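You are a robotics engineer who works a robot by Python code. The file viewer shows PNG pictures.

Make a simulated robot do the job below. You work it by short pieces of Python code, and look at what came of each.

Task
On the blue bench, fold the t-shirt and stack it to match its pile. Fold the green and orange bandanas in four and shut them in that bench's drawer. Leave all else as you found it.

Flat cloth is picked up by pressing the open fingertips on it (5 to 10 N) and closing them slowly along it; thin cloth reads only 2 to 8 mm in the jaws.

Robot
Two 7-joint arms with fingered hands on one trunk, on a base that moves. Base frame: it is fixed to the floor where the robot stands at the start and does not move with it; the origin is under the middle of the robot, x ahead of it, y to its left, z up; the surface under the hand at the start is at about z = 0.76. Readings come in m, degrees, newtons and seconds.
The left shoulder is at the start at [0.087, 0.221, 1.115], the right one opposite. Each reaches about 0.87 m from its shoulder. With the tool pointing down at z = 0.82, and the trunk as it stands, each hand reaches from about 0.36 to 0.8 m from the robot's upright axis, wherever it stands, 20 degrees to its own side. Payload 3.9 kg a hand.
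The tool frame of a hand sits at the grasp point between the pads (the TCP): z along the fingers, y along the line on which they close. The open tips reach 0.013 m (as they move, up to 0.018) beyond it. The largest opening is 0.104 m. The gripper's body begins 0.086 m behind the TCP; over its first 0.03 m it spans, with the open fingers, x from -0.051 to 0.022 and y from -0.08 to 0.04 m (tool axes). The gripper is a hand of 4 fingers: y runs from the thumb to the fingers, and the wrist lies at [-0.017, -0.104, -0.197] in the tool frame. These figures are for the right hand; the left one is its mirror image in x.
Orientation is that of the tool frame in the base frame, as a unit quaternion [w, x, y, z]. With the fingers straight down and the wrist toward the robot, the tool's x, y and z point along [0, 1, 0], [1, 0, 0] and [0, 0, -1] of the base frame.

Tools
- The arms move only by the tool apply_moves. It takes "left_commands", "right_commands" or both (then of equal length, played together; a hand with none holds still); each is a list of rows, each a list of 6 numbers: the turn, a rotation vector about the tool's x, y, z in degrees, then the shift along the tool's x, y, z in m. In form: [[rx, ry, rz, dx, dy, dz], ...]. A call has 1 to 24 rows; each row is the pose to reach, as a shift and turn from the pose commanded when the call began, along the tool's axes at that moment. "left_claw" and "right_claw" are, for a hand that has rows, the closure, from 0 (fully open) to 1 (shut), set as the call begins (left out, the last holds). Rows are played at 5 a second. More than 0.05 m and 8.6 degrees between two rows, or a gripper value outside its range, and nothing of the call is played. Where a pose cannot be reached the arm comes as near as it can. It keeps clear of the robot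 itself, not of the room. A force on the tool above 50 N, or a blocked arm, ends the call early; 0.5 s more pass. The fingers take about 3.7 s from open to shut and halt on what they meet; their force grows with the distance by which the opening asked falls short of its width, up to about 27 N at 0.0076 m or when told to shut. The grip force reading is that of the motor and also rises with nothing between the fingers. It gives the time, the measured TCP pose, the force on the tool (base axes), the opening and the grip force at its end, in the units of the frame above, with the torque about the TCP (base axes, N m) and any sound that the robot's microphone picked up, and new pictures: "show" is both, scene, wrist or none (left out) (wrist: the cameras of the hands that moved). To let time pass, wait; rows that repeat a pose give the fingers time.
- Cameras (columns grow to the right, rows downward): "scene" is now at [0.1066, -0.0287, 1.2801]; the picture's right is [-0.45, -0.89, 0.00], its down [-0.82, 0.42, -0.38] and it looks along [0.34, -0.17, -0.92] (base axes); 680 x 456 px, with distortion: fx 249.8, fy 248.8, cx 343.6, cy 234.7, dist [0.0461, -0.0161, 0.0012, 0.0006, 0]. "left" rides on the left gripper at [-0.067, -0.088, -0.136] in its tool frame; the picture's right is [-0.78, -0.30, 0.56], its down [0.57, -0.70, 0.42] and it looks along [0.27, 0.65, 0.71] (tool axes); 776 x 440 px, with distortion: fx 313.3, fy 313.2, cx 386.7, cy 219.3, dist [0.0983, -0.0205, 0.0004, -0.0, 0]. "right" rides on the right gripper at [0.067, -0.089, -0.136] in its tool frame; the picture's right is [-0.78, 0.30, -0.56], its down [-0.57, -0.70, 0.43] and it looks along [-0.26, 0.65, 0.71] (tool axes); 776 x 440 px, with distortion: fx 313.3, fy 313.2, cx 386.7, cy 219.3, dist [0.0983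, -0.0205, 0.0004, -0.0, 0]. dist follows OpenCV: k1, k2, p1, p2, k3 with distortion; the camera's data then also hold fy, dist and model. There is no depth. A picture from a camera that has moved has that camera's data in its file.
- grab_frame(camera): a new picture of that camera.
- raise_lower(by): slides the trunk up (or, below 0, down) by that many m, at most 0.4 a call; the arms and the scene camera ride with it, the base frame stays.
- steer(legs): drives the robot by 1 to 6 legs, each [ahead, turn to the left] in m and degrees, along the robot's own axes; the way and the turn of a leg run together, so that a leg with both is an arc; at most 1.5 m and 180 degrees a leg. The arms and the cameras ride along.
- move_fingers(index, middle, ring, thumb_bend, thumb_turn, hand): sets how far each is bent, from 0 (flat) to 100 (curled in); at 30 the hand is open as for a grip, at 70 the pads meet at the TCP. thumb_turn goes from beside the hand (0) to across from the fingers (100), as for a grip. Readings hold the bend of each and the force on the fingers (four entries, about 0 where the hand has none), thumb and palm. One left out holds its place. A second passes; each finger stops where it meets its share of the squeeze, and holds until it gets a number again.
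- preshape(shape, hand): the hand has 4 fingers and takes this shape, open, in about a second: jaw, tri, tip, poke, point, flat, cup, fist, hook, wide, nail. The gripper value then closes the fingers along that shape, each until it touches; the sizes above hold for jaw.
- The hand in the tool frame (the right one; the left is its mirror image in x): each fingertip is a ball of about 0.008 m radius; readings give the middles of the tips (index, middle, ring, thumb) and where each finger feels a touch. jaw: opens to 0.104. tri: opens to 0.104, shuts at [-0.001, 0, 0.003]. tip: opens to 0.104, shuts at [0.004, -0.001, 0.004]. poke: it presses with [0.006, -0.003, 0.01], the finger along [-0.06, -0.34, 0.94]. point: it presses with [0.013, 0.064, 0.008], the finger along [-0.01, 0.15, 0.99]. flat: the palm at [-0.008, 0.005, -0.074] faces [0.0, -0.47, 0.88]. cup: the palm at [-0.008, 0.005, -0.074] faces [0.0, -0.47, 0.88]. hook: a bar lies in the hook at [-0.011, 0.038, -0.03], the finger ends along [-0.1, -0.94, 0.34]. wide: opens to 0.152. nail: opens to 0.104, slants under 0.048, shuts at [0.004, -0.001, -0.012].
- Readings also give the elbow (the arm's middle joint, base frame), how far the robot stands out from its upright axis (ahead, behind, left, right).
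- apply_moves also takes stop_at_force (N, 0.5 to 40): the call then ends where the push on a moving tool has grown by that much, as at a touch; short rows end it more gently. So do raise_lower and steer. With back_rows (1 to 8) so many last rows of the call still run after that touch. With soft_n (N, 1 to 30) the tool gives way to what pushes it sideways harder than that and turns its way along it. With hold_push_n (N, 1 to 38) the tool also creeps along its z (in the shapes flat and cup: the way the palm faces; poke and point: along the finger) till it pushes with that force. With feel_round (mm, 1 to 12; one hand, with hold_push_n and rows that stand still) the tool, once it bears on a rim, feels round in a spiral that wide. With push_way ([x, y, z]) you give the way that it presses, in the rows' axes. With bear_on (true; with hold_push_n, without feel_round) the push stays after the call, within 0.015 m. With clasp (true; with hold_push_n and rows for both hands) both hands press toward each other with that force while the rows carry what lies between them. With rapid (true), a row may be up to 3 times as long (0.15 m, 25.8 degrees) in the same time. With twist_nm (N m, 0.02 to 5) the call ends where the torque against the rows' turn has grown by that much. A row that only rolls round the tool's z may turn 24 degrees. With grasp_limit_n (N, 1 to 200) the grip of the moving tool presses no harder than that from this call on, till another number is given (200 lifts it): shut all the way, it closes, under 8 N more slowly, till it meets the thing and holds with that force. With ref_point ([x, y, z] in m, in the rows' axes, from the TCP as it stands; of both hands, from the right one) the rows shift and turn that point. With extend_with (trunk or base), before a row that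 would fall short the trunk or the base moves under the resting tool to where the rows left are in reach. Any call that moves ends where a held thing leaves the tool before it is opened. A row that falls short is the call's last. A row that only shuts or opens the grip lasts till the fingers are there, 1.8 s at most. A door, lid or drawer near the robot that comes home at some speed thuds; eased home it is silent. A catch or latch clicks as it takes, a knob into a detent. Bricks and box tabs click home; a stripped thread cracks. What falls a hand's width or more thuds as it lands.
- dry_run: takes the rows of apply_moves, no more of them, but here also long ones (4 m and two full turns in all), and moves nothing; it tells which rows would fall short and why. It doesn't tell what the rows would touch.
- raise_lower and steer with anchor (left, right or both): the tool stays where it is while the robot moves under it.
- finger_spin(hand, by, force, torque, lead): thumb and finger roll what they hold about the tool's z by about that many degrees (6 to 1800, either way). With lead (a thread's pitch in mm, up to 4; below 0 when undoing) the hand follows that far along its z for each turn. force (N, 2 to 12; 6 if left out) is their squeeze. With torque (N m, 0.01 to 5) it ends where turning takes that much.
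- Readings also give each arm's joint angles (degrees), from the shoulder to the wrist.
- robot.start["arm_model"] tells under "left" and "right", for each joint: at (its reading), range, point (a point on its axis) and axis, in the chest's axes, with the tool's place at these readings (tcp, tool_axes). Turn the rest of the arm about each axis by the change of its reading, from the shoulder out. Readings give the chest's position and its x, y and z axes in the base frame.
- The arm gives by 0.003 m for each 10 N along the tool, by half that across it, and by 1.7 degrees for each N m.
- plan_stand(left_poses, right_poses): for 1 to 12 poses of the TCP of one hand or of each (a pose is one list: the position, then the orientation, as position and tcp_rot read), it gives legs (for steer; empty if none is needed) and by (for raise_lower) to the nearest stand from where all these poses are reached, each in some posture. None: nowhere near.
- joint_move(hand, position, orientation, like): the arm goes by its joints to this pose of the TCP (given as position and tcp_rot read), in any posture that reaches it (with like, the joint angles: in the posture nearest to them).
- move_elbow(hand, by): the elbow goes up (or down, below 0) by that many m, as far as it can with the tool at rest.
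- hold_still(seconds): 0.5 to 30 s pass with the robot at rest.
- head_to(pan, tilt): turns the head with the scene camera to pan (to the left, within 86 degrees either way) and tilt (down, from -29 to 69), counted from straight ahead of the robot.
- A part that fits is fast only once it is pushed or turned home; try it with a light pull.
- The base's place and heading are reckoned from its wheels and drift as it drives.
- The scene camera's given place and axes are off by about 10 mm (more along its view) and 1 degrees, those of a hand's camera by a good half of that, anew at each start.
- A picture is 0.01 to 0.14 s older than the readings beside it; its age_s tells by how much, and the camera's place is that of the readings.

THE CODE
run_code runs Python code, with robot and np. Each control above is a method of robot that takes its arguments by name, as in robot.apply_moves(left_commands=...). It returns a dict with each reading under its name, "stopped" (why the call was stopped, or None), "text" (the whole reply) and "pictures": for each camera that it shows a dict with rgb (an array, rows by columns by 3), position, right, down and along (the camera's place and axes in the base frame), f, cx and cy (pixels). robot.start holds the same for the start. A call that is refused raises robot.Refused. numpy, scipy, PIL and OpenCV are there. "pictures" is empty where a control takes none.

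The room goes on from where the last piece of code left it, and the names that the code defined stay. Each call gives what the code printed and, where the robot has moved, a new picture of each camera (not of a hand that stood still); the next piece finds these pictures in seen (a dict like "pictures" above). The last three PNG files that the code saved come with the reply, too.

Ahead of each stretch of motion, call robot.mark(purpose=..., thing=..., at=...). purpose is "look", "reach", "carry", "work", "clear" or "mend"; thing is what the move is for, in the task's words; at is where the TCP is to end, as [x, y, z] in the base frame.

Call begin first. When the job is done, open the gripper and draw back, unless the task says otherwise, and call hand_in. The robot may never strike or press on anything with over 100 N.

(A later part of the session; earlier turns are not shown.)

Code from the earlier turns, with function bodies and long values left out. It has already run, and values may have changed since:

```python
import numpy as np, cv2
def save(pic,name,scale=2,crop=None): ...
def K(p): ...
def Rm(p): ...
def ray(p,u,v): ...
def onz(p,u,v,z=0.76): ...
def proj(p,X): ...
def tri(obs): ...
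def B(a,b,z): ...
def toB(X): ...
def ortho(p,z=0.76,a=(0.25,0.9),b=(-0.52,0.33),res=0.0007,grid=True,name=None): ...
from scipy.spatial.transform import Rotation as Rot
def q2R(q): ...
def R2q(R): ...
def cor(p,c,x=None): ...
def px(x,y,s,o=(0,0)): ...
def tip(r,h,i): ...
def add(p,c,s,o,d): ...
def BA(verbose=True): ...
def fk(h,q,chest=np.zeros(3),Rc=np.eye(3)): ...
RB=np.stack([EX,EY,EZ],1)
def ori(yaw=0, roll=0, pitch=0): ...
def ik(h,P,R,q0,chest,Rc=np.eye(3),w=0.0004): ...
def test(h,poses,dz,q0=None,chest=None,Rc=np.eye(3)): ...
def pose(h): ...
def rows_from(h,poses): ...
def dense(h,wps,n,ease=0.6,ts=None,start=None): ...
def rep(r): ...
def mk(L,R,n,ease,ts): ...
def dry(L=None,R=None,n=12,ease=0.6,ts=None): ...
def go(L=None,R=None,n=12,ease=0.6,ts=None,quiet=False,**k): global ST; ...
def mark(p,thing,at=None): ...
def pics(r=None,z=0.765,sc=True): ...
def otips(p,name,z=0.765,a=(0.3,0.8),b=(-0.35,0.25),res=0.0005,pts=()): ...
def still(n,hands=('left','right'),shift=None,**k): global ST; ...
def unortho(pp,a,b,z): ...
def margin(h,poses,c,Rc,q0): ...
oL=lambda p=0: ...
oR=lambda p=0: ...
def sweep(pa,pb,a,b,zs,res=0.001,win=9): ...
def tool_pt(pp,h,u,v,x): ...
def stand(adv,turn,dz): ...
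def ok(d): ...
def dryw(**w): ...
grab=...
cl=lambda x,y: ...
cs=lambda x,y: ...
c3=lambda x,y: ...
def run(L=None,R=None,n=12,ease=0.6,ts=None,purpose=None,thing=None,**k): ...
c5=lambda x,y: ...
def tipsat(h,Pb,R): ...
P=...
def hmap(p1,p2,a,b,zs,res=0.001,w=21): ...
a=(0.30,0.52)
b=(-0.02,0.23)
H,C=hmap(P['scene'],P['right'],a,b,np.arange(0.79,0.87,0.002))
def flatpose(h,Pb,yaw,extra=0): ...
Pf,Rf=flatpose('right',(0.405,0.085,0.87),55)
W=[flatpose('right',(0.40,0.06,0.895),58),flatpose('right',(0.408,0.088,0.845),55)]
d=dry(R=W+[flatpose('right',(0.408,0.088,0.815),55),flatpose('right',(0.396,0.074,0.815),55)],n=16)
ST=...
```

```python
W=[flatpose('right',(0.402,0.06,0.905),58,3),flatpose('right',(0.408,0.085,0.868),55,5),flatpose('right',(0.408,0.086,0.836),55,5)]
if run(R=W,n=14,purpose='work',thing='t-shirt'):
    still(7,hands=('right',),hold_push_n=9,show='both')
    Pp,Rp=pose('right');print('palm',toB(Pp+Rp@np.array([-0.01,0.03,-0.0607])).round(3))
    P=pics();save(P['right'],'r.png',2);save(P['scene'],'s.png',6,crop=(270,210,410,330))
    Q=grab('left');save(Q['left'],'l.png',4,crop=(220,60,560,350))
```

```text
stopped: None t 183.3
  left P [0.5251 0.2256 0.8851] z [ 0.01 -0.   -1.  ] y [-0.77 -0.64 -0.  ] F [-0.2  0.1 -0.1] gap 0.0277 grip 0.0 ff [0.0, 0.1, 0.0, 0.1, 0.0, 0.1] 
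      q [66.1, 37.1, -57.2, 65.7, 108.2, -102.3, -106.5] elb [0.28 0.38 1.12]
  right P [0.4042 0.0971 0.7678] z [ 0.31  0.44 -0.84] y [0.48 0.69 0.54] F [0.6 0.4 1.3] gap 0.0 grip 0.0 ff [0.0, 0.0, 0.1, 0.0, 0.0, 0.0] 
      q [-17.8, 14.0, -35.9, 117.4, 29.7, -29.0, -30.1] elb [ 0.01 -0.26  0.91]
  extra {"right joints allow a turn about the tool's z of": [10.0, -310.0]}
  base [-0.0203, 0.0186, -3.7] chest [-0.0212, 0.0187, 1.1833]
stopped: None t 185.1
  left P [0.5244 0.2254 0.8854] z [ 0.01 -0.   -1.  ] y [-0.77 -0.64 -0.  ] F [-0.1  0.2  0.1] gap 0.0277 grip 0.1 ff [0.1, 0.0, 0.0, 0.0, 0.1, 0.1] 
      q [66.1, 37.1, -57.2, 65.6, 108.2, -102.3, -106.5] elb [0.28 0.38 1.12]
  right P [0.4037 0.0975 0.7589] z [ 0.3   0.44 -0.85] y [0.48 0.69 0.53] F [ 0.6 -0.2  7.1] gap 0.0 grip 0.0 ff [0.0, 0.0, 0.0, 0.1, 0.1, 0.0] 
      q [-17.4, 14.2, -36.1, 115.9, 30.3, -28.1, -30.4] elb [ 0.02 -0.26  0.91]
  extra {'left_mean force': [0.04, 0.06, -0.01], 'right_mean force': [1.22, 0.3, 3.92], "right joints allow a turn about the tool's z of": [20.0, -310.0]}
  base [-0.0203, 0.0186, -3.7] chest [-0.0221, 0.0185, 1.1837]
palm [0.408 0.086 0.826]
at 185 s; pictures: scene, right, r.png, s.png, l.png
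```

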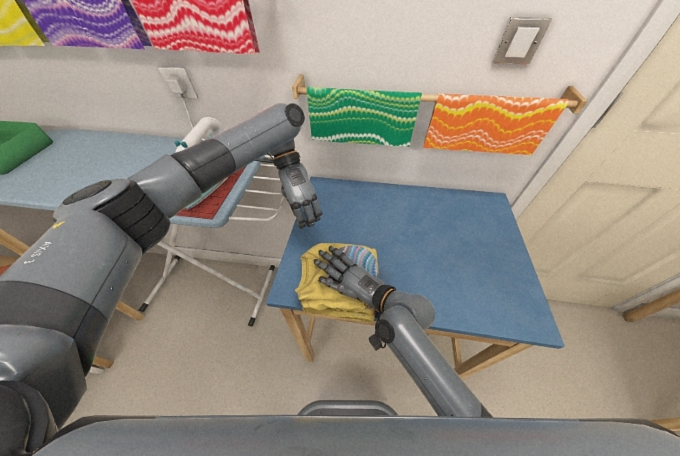

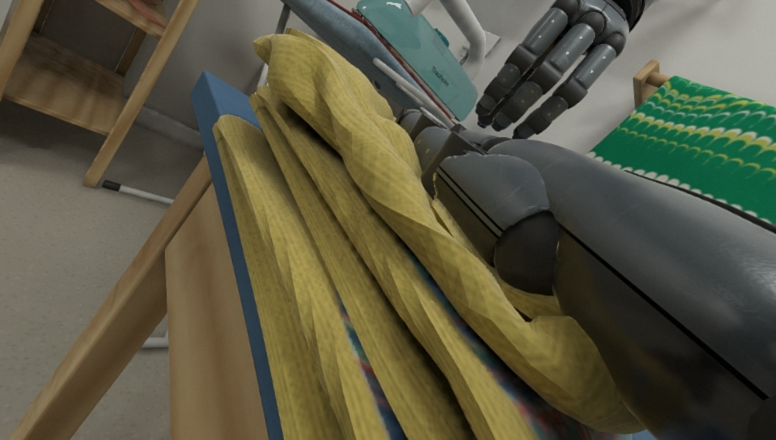

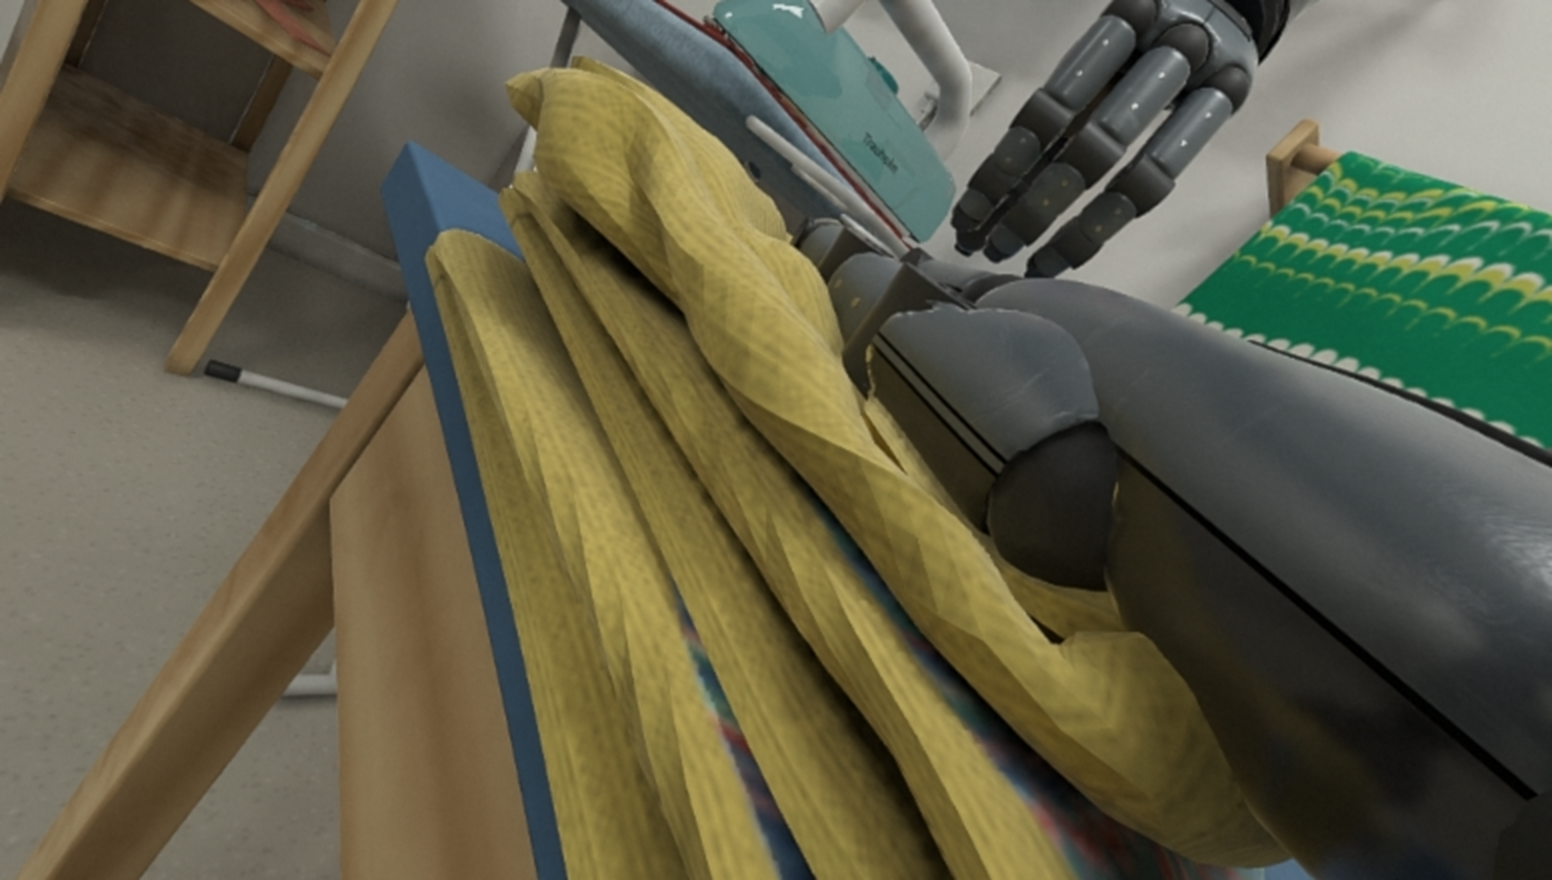

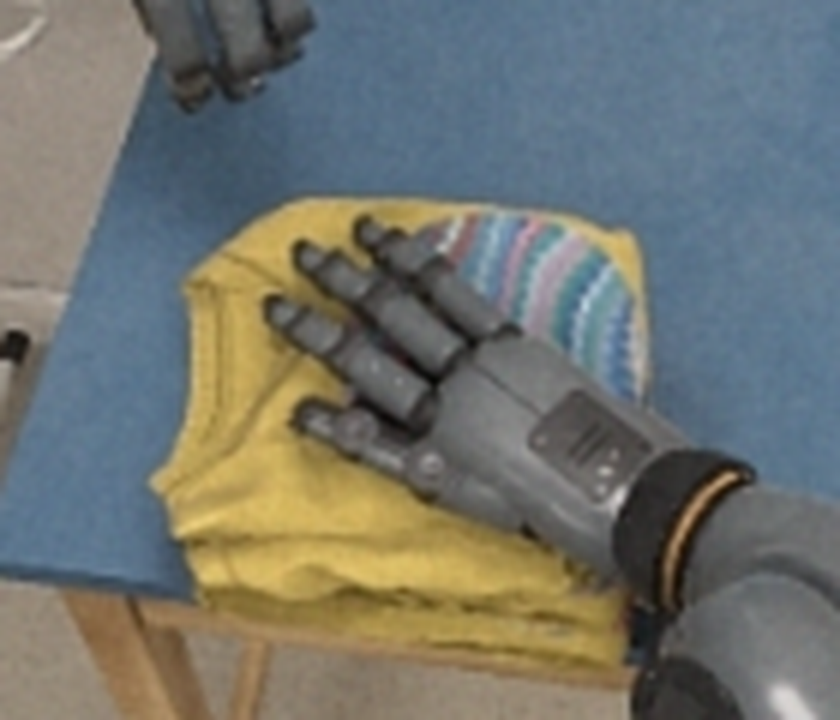

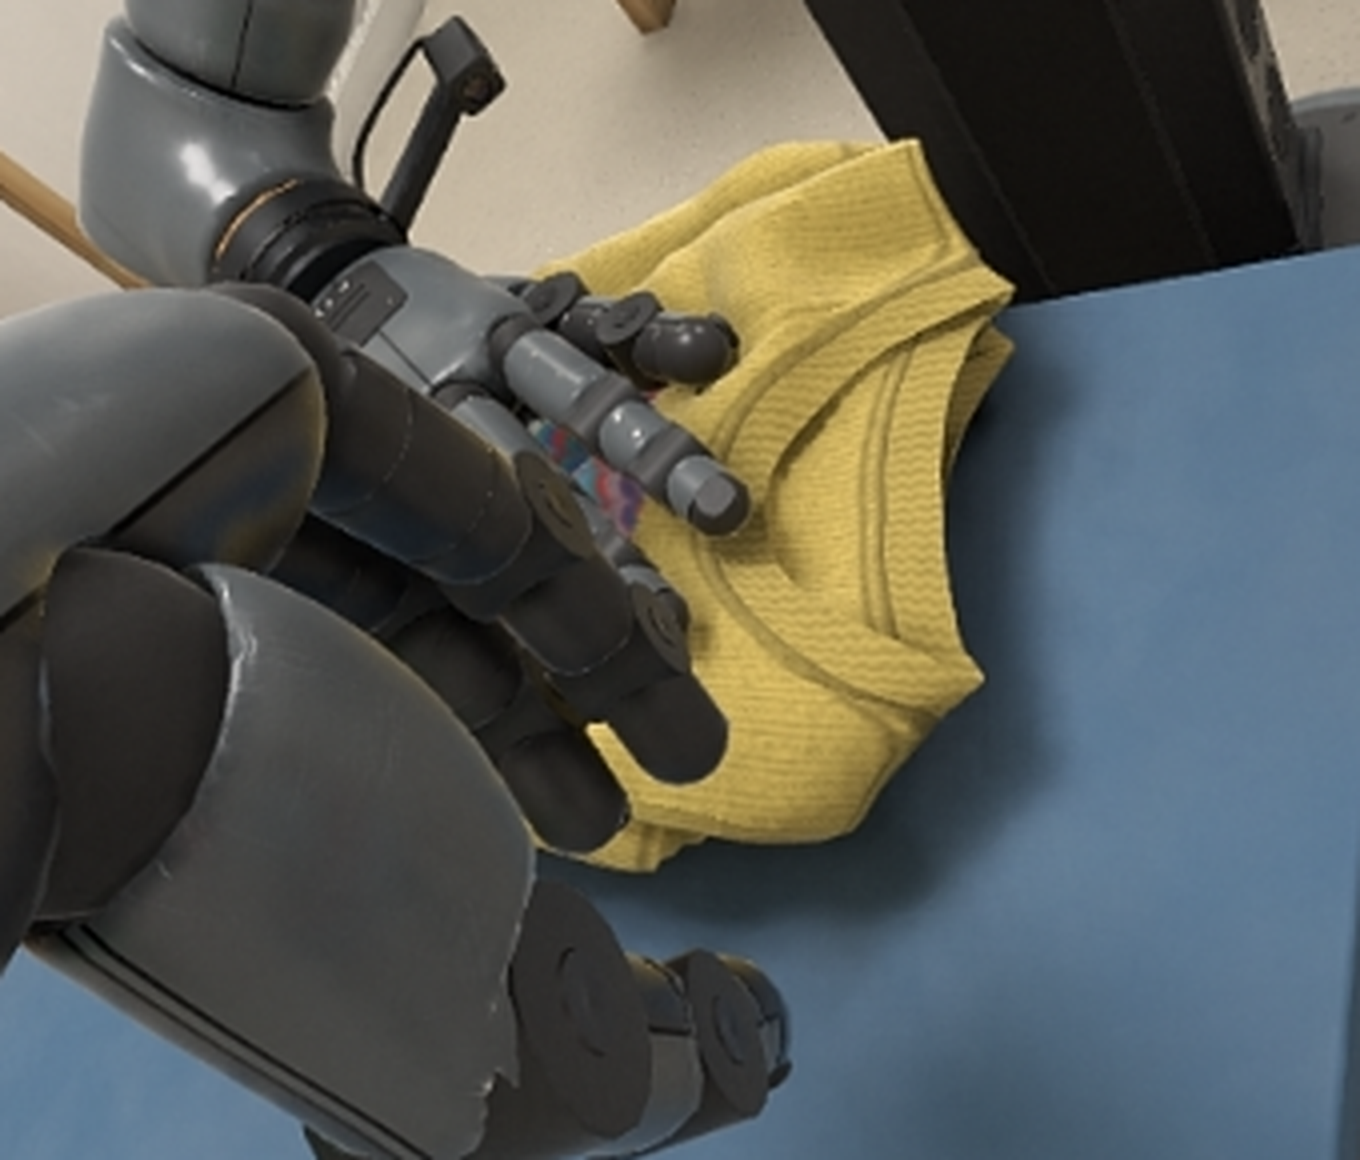

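```python
still(6,hands=('right',),shift={'right':B(-0.007,-0.012,0)},_m=5,hold_push_n=9)
Pp,Rp=pose('right');print('palm',toB(Pp+Rp@np.array([-0.01,0.03,-0.0607])).round(3))
W=[flatpose('right',(0.401,0.072,0.865),55,5),flatpose('right',(0.42,0.02,0.93),55,-8),(B(0.42,-0.06,0.915),ori(55,0,0))]
if run(R=W,n=14,purpose='clear',thing='t-shirt',show='both'):
    P=pics();save(P['right'],'r.png',4,crop=(140,60,480,380));save(P['scene'],'s.png',6,crop=(270,210,410,330))
    Q=grab('left');save(Q['left'],'l.png',4,crop=(220,60,560,350))
    H,C=hmap(P['scene'],P['right'],a,b,np.arange(0.79,0.87,0.002))
    print('      ',' '.join('%5.2f'%x for x in np.arange(0.2,-0.01,-0.02)))
    for aa in np.arange(0.5,0.31,-0.02):
        print('%.2f  '%aa,' '.join(('%5.0f'%(1000*H[int((a[1]-aa)/.001),int((b[1]-bb)/.001)]) if C[int((a[1]-aa)/.001),int((b[1]-bb)/.001)]>0.7 else '    .') for bb in np.arange(0.2,-0.01,-0.02)))
```

```text
stopped: None t 186.8
  left P [0.5248 0.2252 0.8849] z [ 0.01 -0.   -1.  ] y [-0.77 -0.64 -0.  ] F [-0.2 -0.  -0.1] gap 0.0277 grip 0.0 ff [0.0, 0.1, 0.0, 0.1, 0.1, 0.0] 
      q [66.1, 37.0, -57.2, 65.6, 108.2, -102.2, -106.4] elb [0.28 0.38 1.12]
  right P [0.3978 0.0863 0.7576] z [ 0.3   0.44 -0.85] y [0.49 0.7  0.53] F [0.5 3.5 9.6] gap 0.0 grip 0.2 ff [0.1, 0.0, 0.0, 0.0, 0.1, 0.1] 
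      q [-18.8, 16.1, -35.9, 117.6, 31.0, -27.8, -30.3] elb [ 0.01 -0.27  0.91]
  extra {"right joints allow a turn about the tool's z of": [20.0, -300.0]}
  base [-0.0203, 0.0186, -3.7] chest [-0.0214, 0.0187, 1.1836]
palm [0.402 0.075 0.825]
stopped: None t 190.2
  left P [0.525  0.2253 0.885 ] z [ 0.01 -0.   -1.  ] y [-0.77 -0.64 -0.  ] F [-0.1  0.3  0. ] gap 0.0277 grip 0.0 ff [0.1, 0.0, 0.0, 0.1, 0.0, 0.0] 
      q [66.0, 37.1, -57.2, 65.7, 108.1, -102.2, -106.4] elb [0.28 0.38 1.12]
  right P [ 0.4179 -0.0625  0.9103] z [ 0.01  0.01 -1.  ] y [0.57 0.82 0.01] F [0.1 0.6 0.5] gap 0.0 grip 0.1 ff [0.0, 0.0, 0.0, 0.1, 0.0, 0.0] 
      q [-1.4, 26.8, -15.2, 141.3, 37.8, -89.9, -7.0] elb [ 0.11 -0.32  0.92]
  extra {"right joints allow a turn about the tool's z of": [100.0, -210.0]}
  base [-0.0203, 0.0186, -3.7] chest [-0.0211, 0.0185, 1.1842]
        0.20  0.18  0.16  0.14  0.12  0.10  0.08  0.06  0.04  0.02  0.00
0.50       .   814   818   820   822   828   830   830   832   822     .
0.48     808   810   822   832   838   836   838   838   840   848   830
0.46     810     .     .     .   826     .   834   836   836   836   820
0.44     804     .   824   824   828     .   830   832   834   834   824
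0.42     806   808     .     .   832     .   828   824   828   830   820
0.40     806   808     .   826   830     .   832   792   824     .   822
0.38     804     .     .   826   826   828   832   834   790   800   820
0.36     804     .     .     .     .   828   830     .   832   832   822
0.34       .     .     .     .   832   836   834   824   826   832     .
0.32       .   822   822   828   828   820   818     .     .     .     .
at 190 s; pictures: scene, right, r.png, s.png, l.png
```

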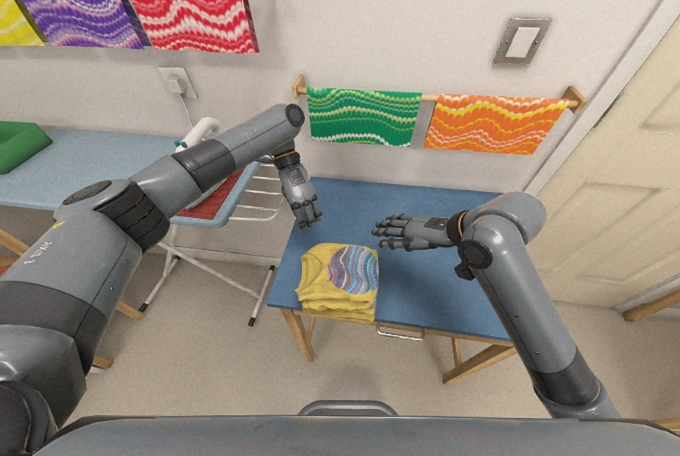

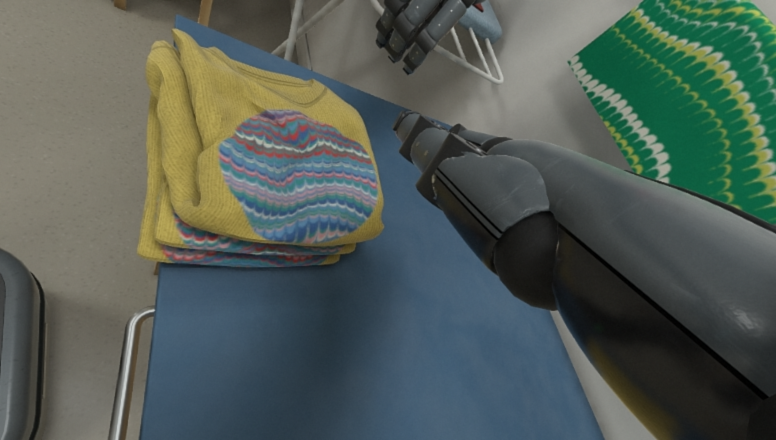

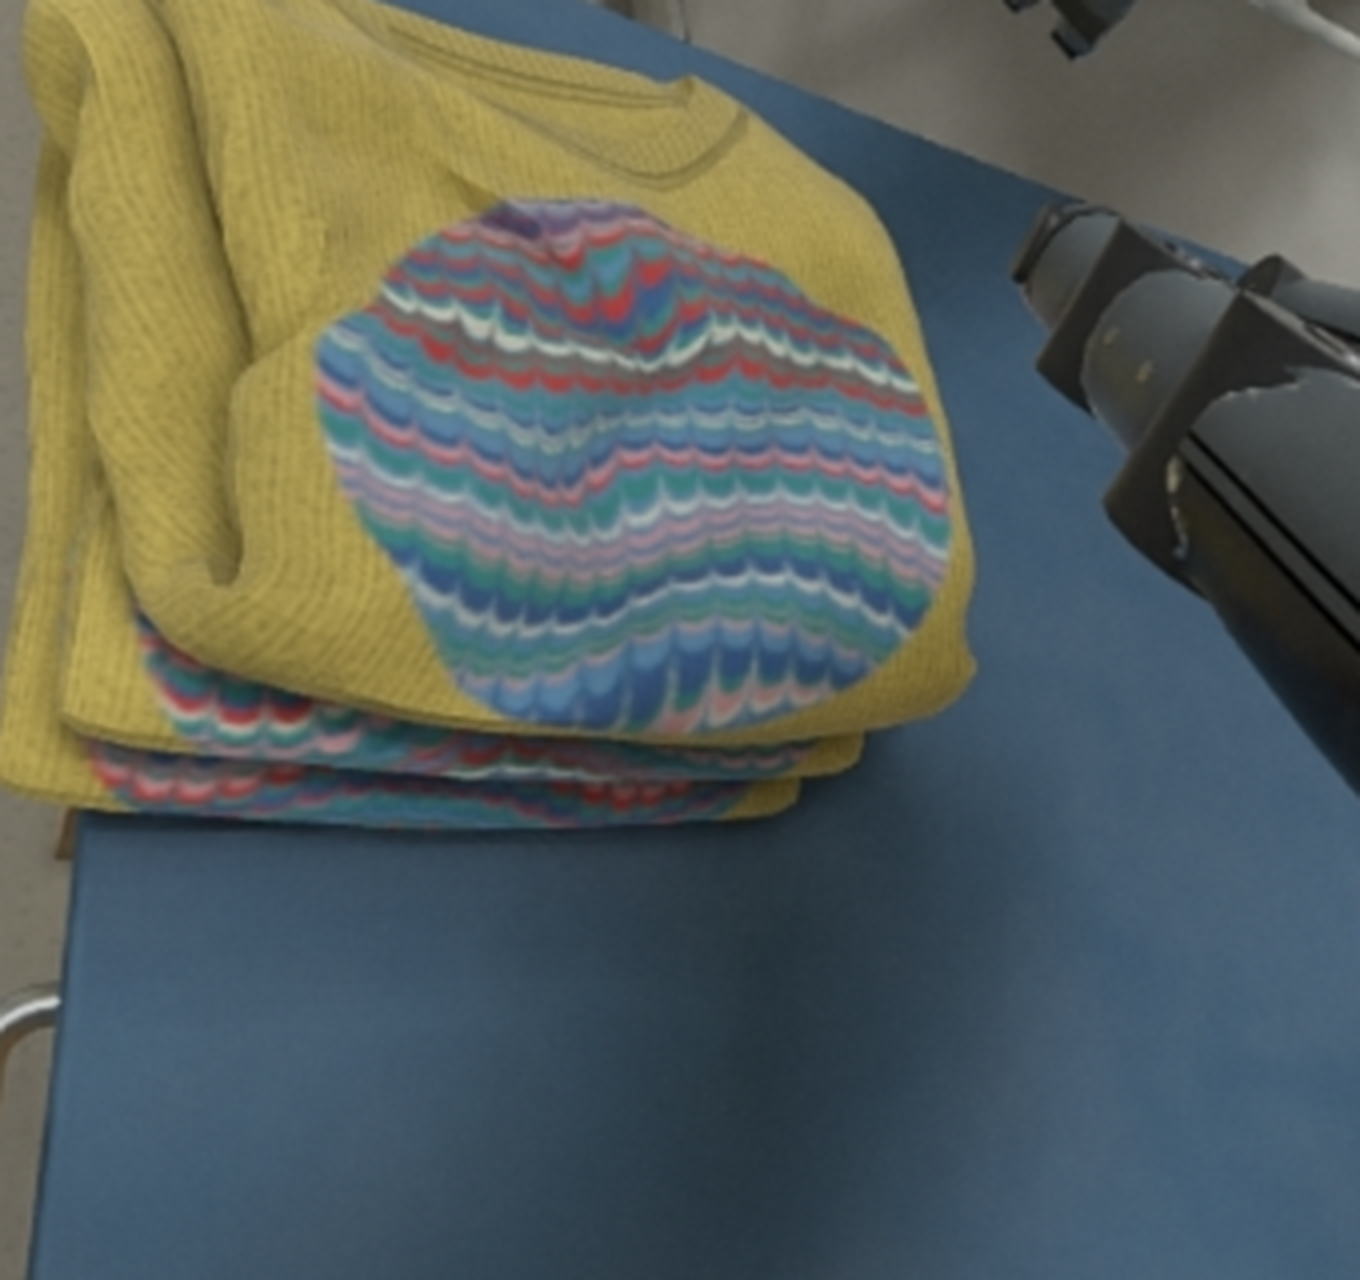

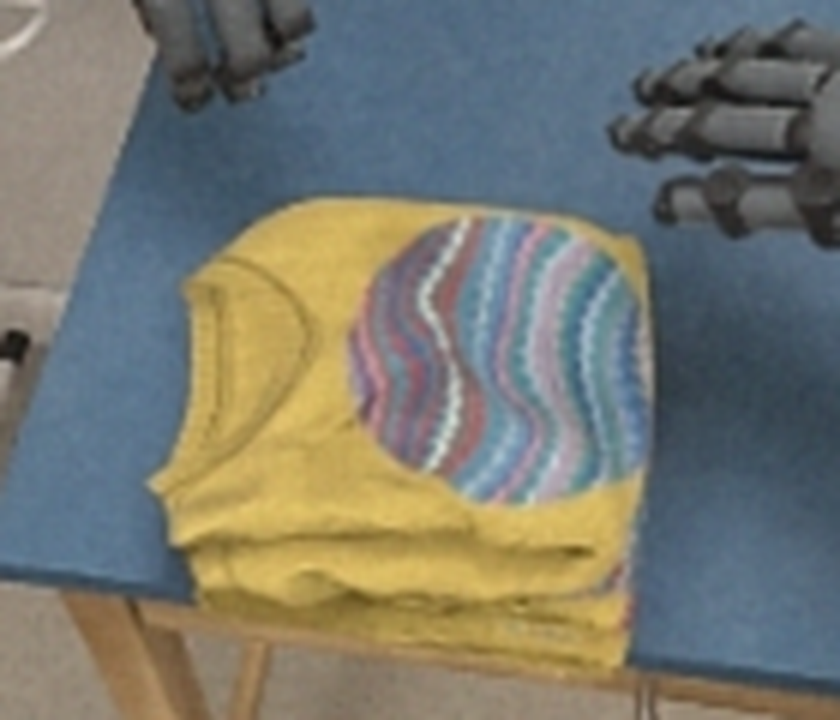

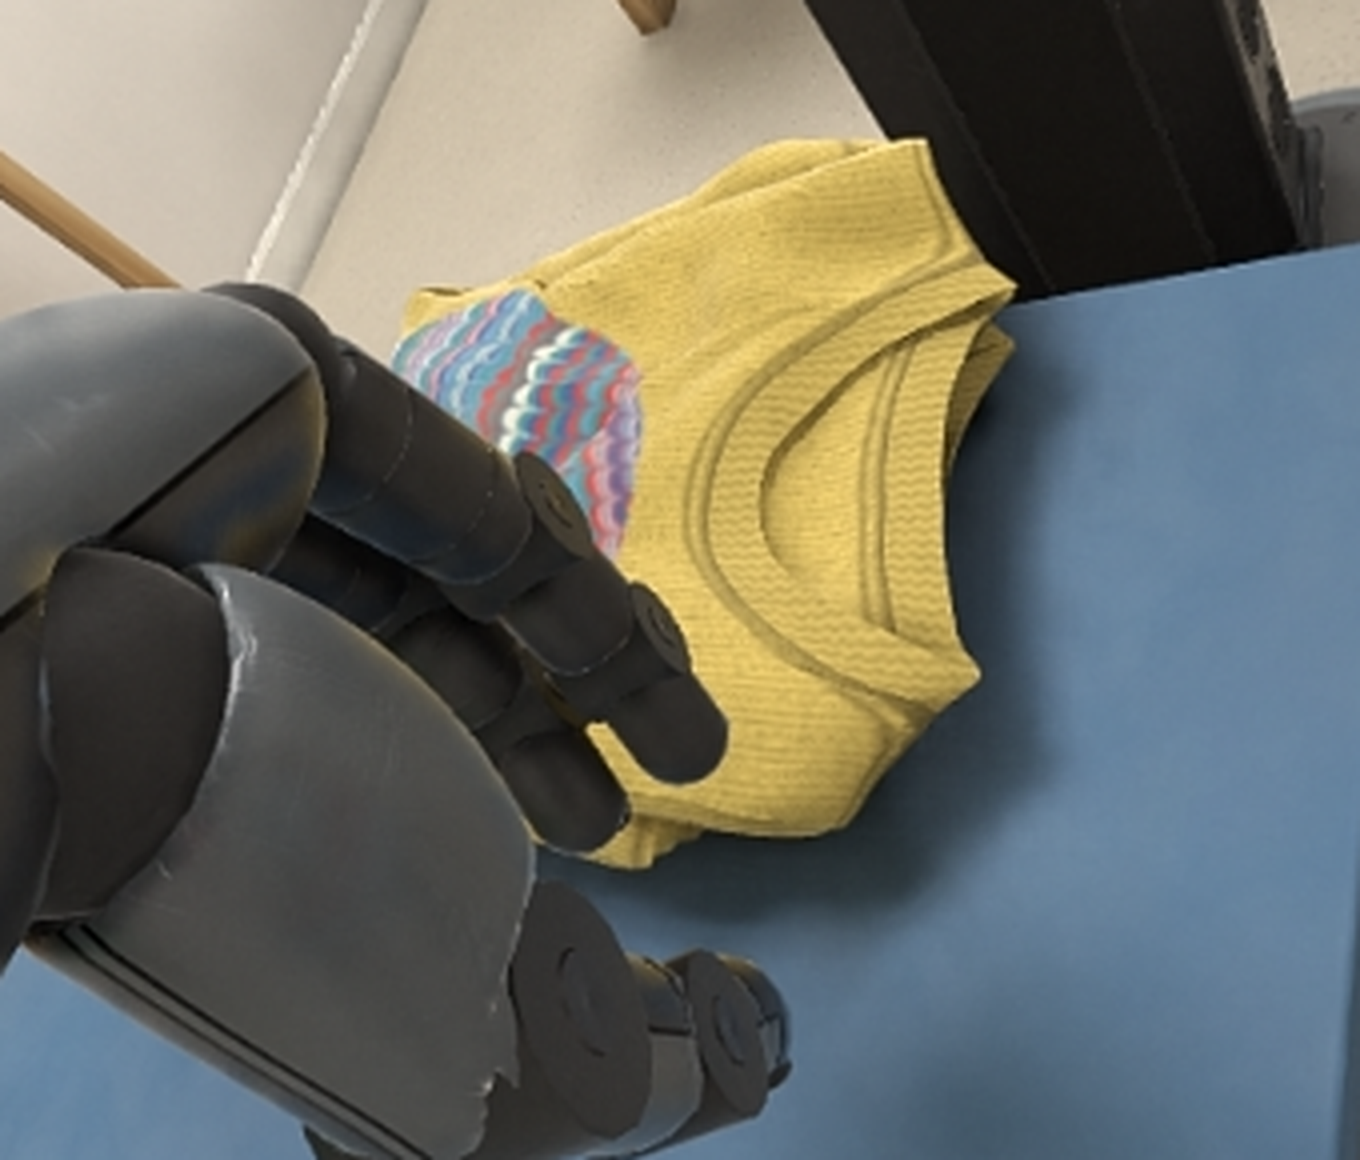

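```python
W=[flatpose('right',(0.452,0.03,0.915),72,-6),flatpose('right',(0.463,0.078,0.868),82,5),flatpose('right',(0.464,0.08,0.831),82,5)]
if run(R=W,n=14,purpose='work',thing='t-shirt'):
    still(8,hands=('right',),shift={'right':B(-0.005,-0.003,0)},_m=8,hold_push_n=10)
    Pp,Rp=pose('right');print('palm',toB(Pp+Rp@np.array([-0.01,0.03,-0.0607])).round(3))
    W=[flatpose('right',(0.459,0.075,0.865),80,5),flatpose('right',(0.46,0.02,0.93),68,-8),(B(0.45,-0.06,0.915),ori(55,0,0))]
    if run(R=W,n=13,purpose='clear',thing='t-shirt',show='both'):
        P=pics();save(P['right'],'r.png',4,crop=(80,10,440,330));save(P['scene'],'s.png',6,crop=(270,210,410,330))
        H,C=hmap(P['scene'],P['right'],a,b,np.arange(0.79,0.87,0.002))
        print('      ',' '.join('%5.2f'%x for x in np.arange(0.2,-0.01,-0.02)))
        for aa in np.arange(0.5,0.31,-0.02):
            print('%.2f  '%aa,' '.join(('%5.0f'%(1000*H[int((a[1]-aa)/.001),int((b[1]-bb)/.001)]) if C[int((a[1]-aa)/.001),int((b[1]-bb)/.001)]>0.7 else '    .') for bb in np.arange(0.2,-0.01,-0.02)))
        otips(P['scene'],'o.png',z=0.822,a=(0.28,0.56),b=(-0.05,0.26),res=0.0003)
```

```text
stopped: None t 193.5
  left P [0.5248 0.2253 0.8851] z [ 0.01 -0.   -1.  ] y [-0.77 -0.64 -0.  ] F [-0.2  0.3 -0.1] gap 0.0277 grip 0.0 ff [0.0, 0.0, 0.0, 0.1, 0.0, 0.0] 
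      q [66.1, 37.1, -57.1, 65.8, 108.2, -102.3, -106.4] elb [0.28 0.38 1.12]
  right P [0.4554 0.0899 0.7632] z [ 0.08  0.54 -0.84] y [0.12 0.83 0.54] F [0.9 0.8 1.1] gap 0.0 grip 0.0 ff [0.1, 0.1, 0.0, 0.0, 0.1, 0.0] 
      q [2.6, 15.4, -20.9, 101.7, 74.8, -56.2, -64.9] elb [ 0.13 -0.26  0.9 ]
  extra {"right joints allow a turn about the tool's z of": [50.0, -360.0]}
  base [-0.0203, 0.0186, -3.7] chest [-0.0211, 0.0184, 1.1835]
stopped: None t 195.8
  left P [0.5245 0.2256 0.885 ] z [ 0.01 -0.   -1.  ] y [-0.76 -0.64 -0.  ] F [-0.1  0.2  0. ] gap 0.0277 grip 0.0 ff [0.0, 0.0, 0.0, 0.0, 0.0, 0.0] 
      q [66.1, 37.1, -57.1, 65.7, 108.2, -102.3, -106.4] elb [0.28 0.38 1.12]
  right P [0.4522 0.0882 0.7558] z [ 0.07  0.53 -0.84] y [0.12 0.84 0.54] F [4.4 3.  8.9] gap 0.0 grip 0.1 ff [0.0, 0.0, 0.1, 0.0, 0.0, 0.0] 
      q [2.6, 15.7, -21.1, 100.9, 75.2, -56.5, -65.5] elb [ 0.13 -0.26  0.9 ]
  extra {"right joints allow a turn about the tool's z of": [50.0, -360.0]}
  base [-0.0203, 0.0186, -3.7] chest [-0.0213, 0.0188, 1.1834]
palm [0.462 0.08  0.823]
stopped: None t 199.0
  left P [0.5249 0.2254 0.8851] z [ 0.01 -0.   -1.  ] y [-0.77 -0.64 -0.  ] F [-0.2  0.3  0.1] gap 0.0277 grip 0.2 ff [0.0, 0.1, 0.1, 0.0, 0.0, 0.0] 
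      q [66.0, 37.1, -57.2, 65.7, 108.1, -102.2, -106.5] elb [0.28 0.38 1.12]
  right P [ 0.4471 -0.0621  0.9094] z [ 0.01  0.01 -1.  ] y [0.58 0.82 0.02] F [-0.2  0.5  0.4] gap 0.0 grip 0.0 ff [0.1, 0.0, 0.1, 0.0, 0.0, 0.0] 
      q [3.1, 27.0, -14.3, 135.9, 39.9, -88.9, -7.3] elb [ 0.14 -0.31  0.92]
  extra {"right joints allow a turn about the tool's z of": [100.0, -210.0]}
  base [-0.0203, 0.0186, -3.7] chest [-0.0211, 0.0187, 1.1841]
        0.20  0.18  0.16  0.14  0.12  0.10  0.08  0.06  0.04  0.02  0.00
0.50       .   814   816   814   818   822   828   826   824   822     .
0.48     810   812   822   832   836   848   856   858   852   846   828
0.46     812     .     .     .   830   868   834   832   832   832   820
0.44     804     .   824     .   828   826   828   828   830   830   822
0.42     806   810     .   824   824   824   824   824   824   826   820
0.40     806   808     .   826     .     .     .     .     .   822   820
0.38     806     .     .     .   830     .   834   834   834   796   818
0.36     804     .     .     .     .   828   832   834   834   832   820
0.34       .     .     .     .   834   834   832     .   824   830     .
0.32       .     .   832   828   828     .     .     .     .     .     .
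at 199 s; pictures: scene, right, r.png, s.png, o.png
```

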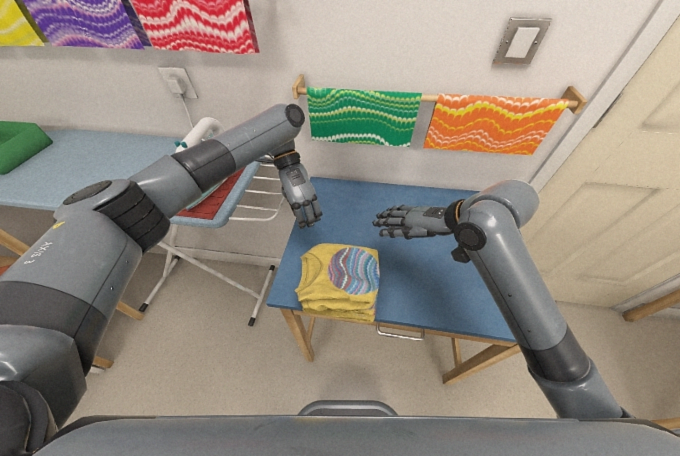

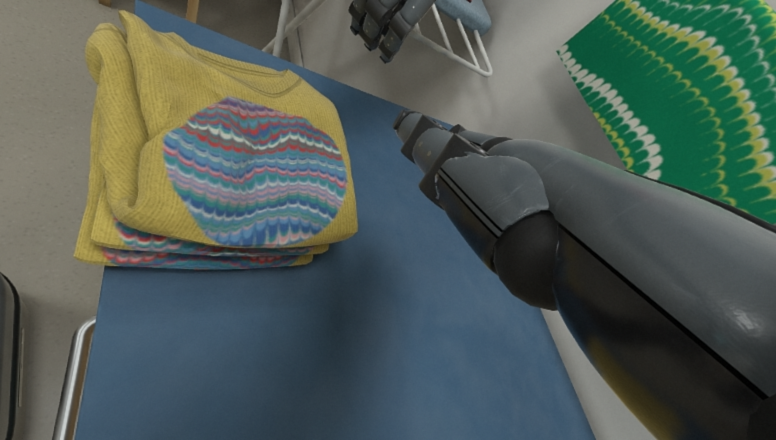

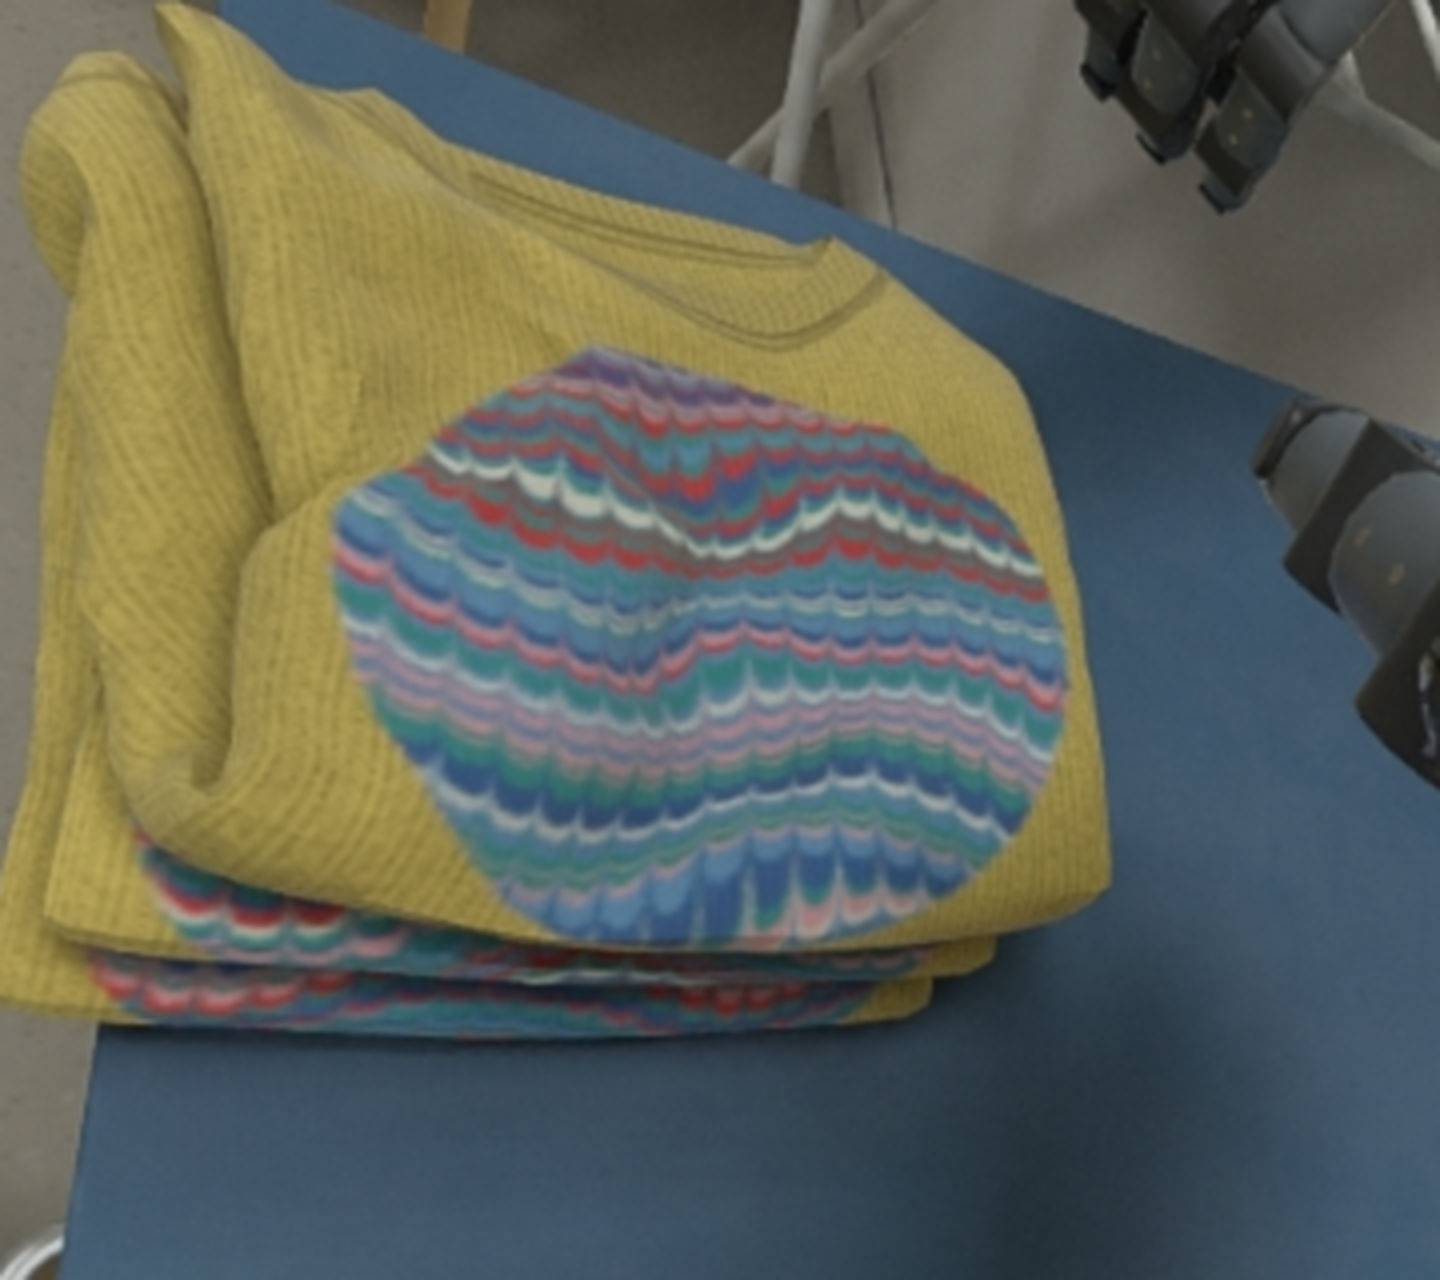

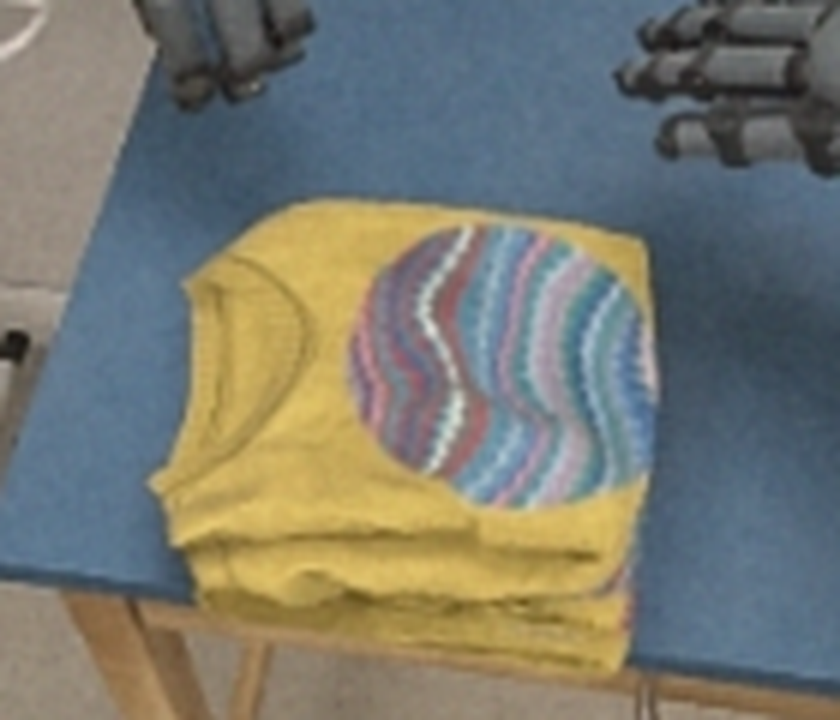

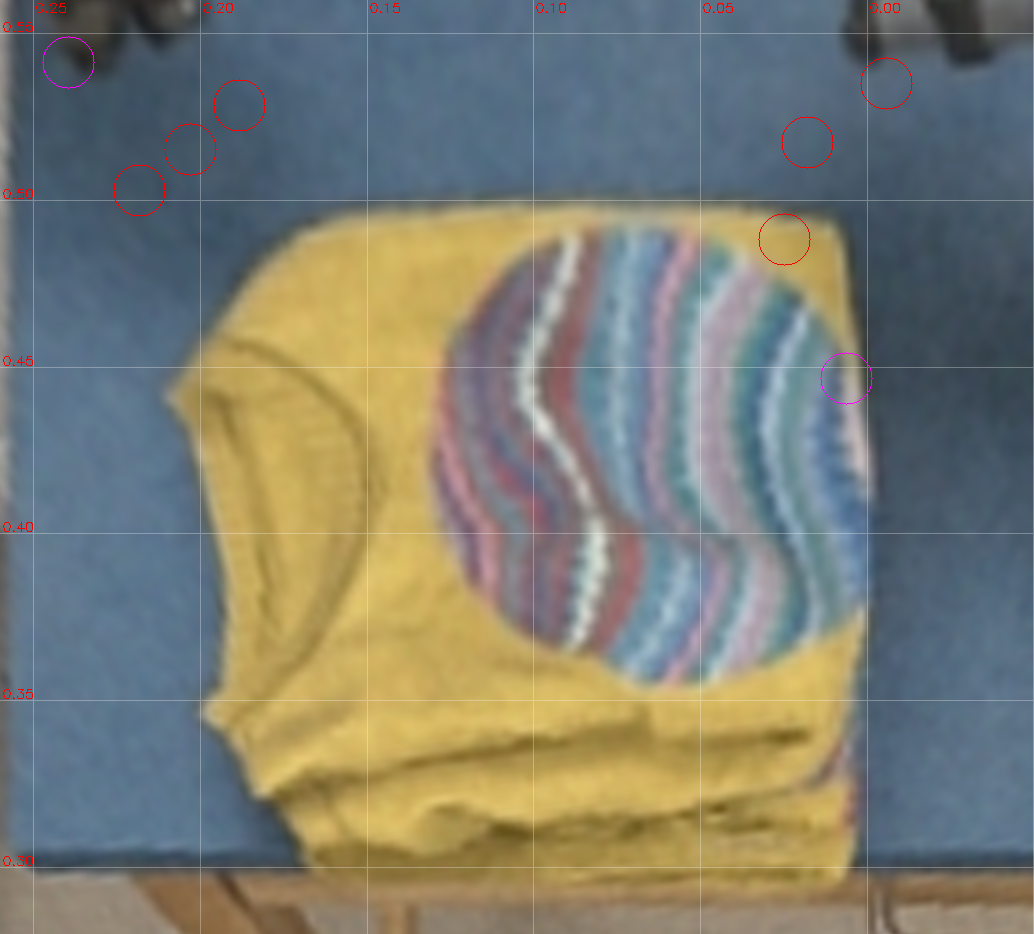

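```python
save(P['scene'],'s.png',4,crop=(280,60,600,170))
save(P['right'],'r.png',4,crop=(520,0,776,280))
def chest_at(a0,b0,hd,z):
    return B(a0,b0,z),RB@Rot.from_euler('z',hd,degrees=True).as_matrix()
def seq(h,poses,c,Rc,q0):
    out=[];q=np.array(q0,float)
    for Pb,R in poses:
        q,e,ea,pts=ik(h,B(*Pb),R,q,c,Rc);out.append((q.round(),round(e,3),round(ea,1),round(np.linalg.norm(pts[5]-pts[1]),3),toB(pts[3]).round(2),toB(pts[5]).round(2)))
    return out
Lp=[((0.79,0.22,1.11),ori(0,0,-22)),((0.62,0.15,1.13),ori(-20,0,-20)),((0.63,-0.25,0.93),ori(-70,-10,-15)),((0.63,-0.07,0.785),ori(-75,-20,-10)),
    ((0.79,-0.113,1.11),ori(-10,0,-22)),((0.63,-0.41,0.93),ori(-65,-15,-20)),((0.63,-0.245,0.785),ori(-70,-20,-12))]
Rp=[((0.79,-0.032,1.11),ori(5,0,-22)),((0.55,-0.1,1.13),ori(-10,0,-15)),((0.375,-0.25,0.93),ori(-40,0,0)),((0.375,-0.07,0.785),ori(-35,-5,0)),
    ((0.79,-0.368,1.11),ori(-5,0,-22)),((0.375,-0.41,0.93),ori(-45,0,0)),((0.375,-0.245,0.785),ori(-45,-10,0))]
for st in [(0.0,0.013,-12,1.184),(0.02,0.01,-15,1.184)]:
    c,Rc=chest_at(*st);print(st)
    for h,ps in (('left',Lp),('right',Rp)):
        for o_ in seq(h,ps,c,Rc,[30,30,-30,80,30,-50,0]): print('  ',h,*o_)
print([ (k,ST[k]) for k in ST if 'stands' in k or 'out' in k])
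```

```text
(0.0, 0.013, -12, 1.184)
   left [ 41.  53. -17.  94.  28. -69.  39.] 0.0 0.0 0.497 [0.35 0.37 1.08] [0.62 0.24 1.25]
   left [ 26.  60.  -7. 131.  41. -82.  35.] 0.0 0.0 0.356 [0.29 0.42 1.07] [0.47 0.2  1.28]
   left [ 60.  22. -59.  80.  47. -43.   6.] 0.0 0.0 0.55 [0.39 0.19 1.07] [ 0.57 -0.11  1.09]
   left [ 35.  38. -46.  85.  85. -33. -46.] 0.0 0.0 0.547 [0.33 0.32 1.01] [0.59 0.1  0.93]
   left [ 78.  29. -58.  69.  27. -68.  60.] 0.0 0.0 0.57 [0.42 0.19 1.16] [ 0.62 -0.08  1.25]
   left [ 84.  -7. -87.  34.  59. -17.  23.] 0.0 0.0 0.637 [0.35 0.02 1.13] [ 0.55 -0.26  1.07]
   left [  81.   18. -109.   63.  120.    6.  -24.] 0.0 0.0 0.597 [0.41 0.14 1.14] [ 0.58 -0.08  0.93]
   right [ 85.  14. -61.  56.  35. -54.  51.] 0.0 0.0 0.602 [ 0.33 -0.24  1.18] [ 0.62 -0.06  1.25]
   right [ 96.  58. -79. 126.  51. -79.  95.] 0.0 0.0 0.383 [ 0.24 -0.41  1.28] [ 0.4  -0.1   1.29]
   right [   4.   25.  -35.  141.  -12. -114.   62.] 0.0 0.0 0.268 [ 0.04 -0.33  0.92] [ 0.28 -0.2   1.13]
   right [ -8.   1. -57. 107. -46. -94.  69.] 0.0 0.0 0.395 [ 0.   -0.19  0.9 ] [ 0.28 -0.01  0.98]
   right [ 66.  18.  -5.  54.  21. -59.   7.] 0.0 0.0 0.601 [ 0.31 -0.31  1.11] [ 0.62 -0.38  1.25]
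   right [   0.    6.    1.  133.  -14. -102.   27.] 0.0 0.0 0.302 [ 0.05 -0.26  0.9 ] [ 0.29 -0.35  1.13]
   right [-15.   8. -37. 116. -45. -86.  62.] 0.0 0.0 0.355 [-0.04 -0.23  0.9 ] [ 0.29 -0.15  0.97]
(0.02, 0.01, -15, 1.184)
   left [ 34.  66. -18. 103.  34. -67.  47.] 0.0 0.0 0.469 [0.35 0.41 1.11] [0.62 0.24 1.25]
   left [ 13.  78.   2. 137.  49. -73.  45.] 0.0 0.0 0.331 [0.28 0.46 1.13] [0.47 0.2  1.28]
   left [ 55.  27. -57.  89.  42. -46.  11.] 0.0 0.0 0.521 [0.42 0.2  1.06] [ 0.57 -0.11  1.09]
   left [ 30.  45. -46.  93.  82. -30. -39.] 0.0 0.0 0.52 [0.35 0.33 1.01] [0.59 0.1  0.93]
   left [ 75.  37. -59.  81.  27. -72.  64.] 0.0 0.0 0.54 [0.45 0.21 1.16] [ 0.62 -0.08  1.25]
   left [ 77.   4. -81.  52.  36. -25.  38.] 0.0 0.0 0.611 [0.4  0.06 1.12] [ 0.55 -0.26  1.07]
   left [ 52.  26. -74.  72.  43. -12.  14.] 0.0 0.0 0.57 [0.4  0.2  1.03] [ 0.58 -0.08  0.93]
   right [ 87.  14. -66.  60.  37. -55.  56.] 0.0 0.0 0.596 [ 0.34 -0.26  1.19] [ 0.62 -0.06  1.25]
   right [ 98.  56. -80. 128.  52. -79.  97.] 0.0 0.0 0.377 [ 0.25 -0.42  1.29] [ 0.4  -0.1   1.29]
   right [   1.   16.  -37.  140.  -21. -112.   54.] 0.0 0.0 0.262 [ 0.04 -0.29  0.9 ] [ 0.28 -0.2   1.13]
   right [-12.  -1. -60. 107. -49. -92.  68.] 0.0 0.0 0.393 [-0.   -0.18  0.9 ] [ 0.28 -0.01  0.98]
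   right [ 65.  18.  -9.  59.  22. -60.  10.] 0.0 0.0 0.592 [ 0.31 -0.32  1.1 ] [ 0.62 -0.38  1.25]
   right [ -5.  63. -13. 141.  23. -92.  76.] 0.0 0.0 0.295 [-0.03 -0.47  1.05] [ 0.29 -0.35  1.13]
   right [ -0.  31. -54. 121. -28. -99.  82.] 0.0 0.0 0.346 [ 0.01 -0.35  0.92] [ 0.29 -0.15  0.97]
[("right joints allow a turn about the tool's z of", [100.0, -210.0]), ('stands out', [0.73, 0.24, 0.39, 0.42])]
at 199 s; pictures: s.png, r.png
```

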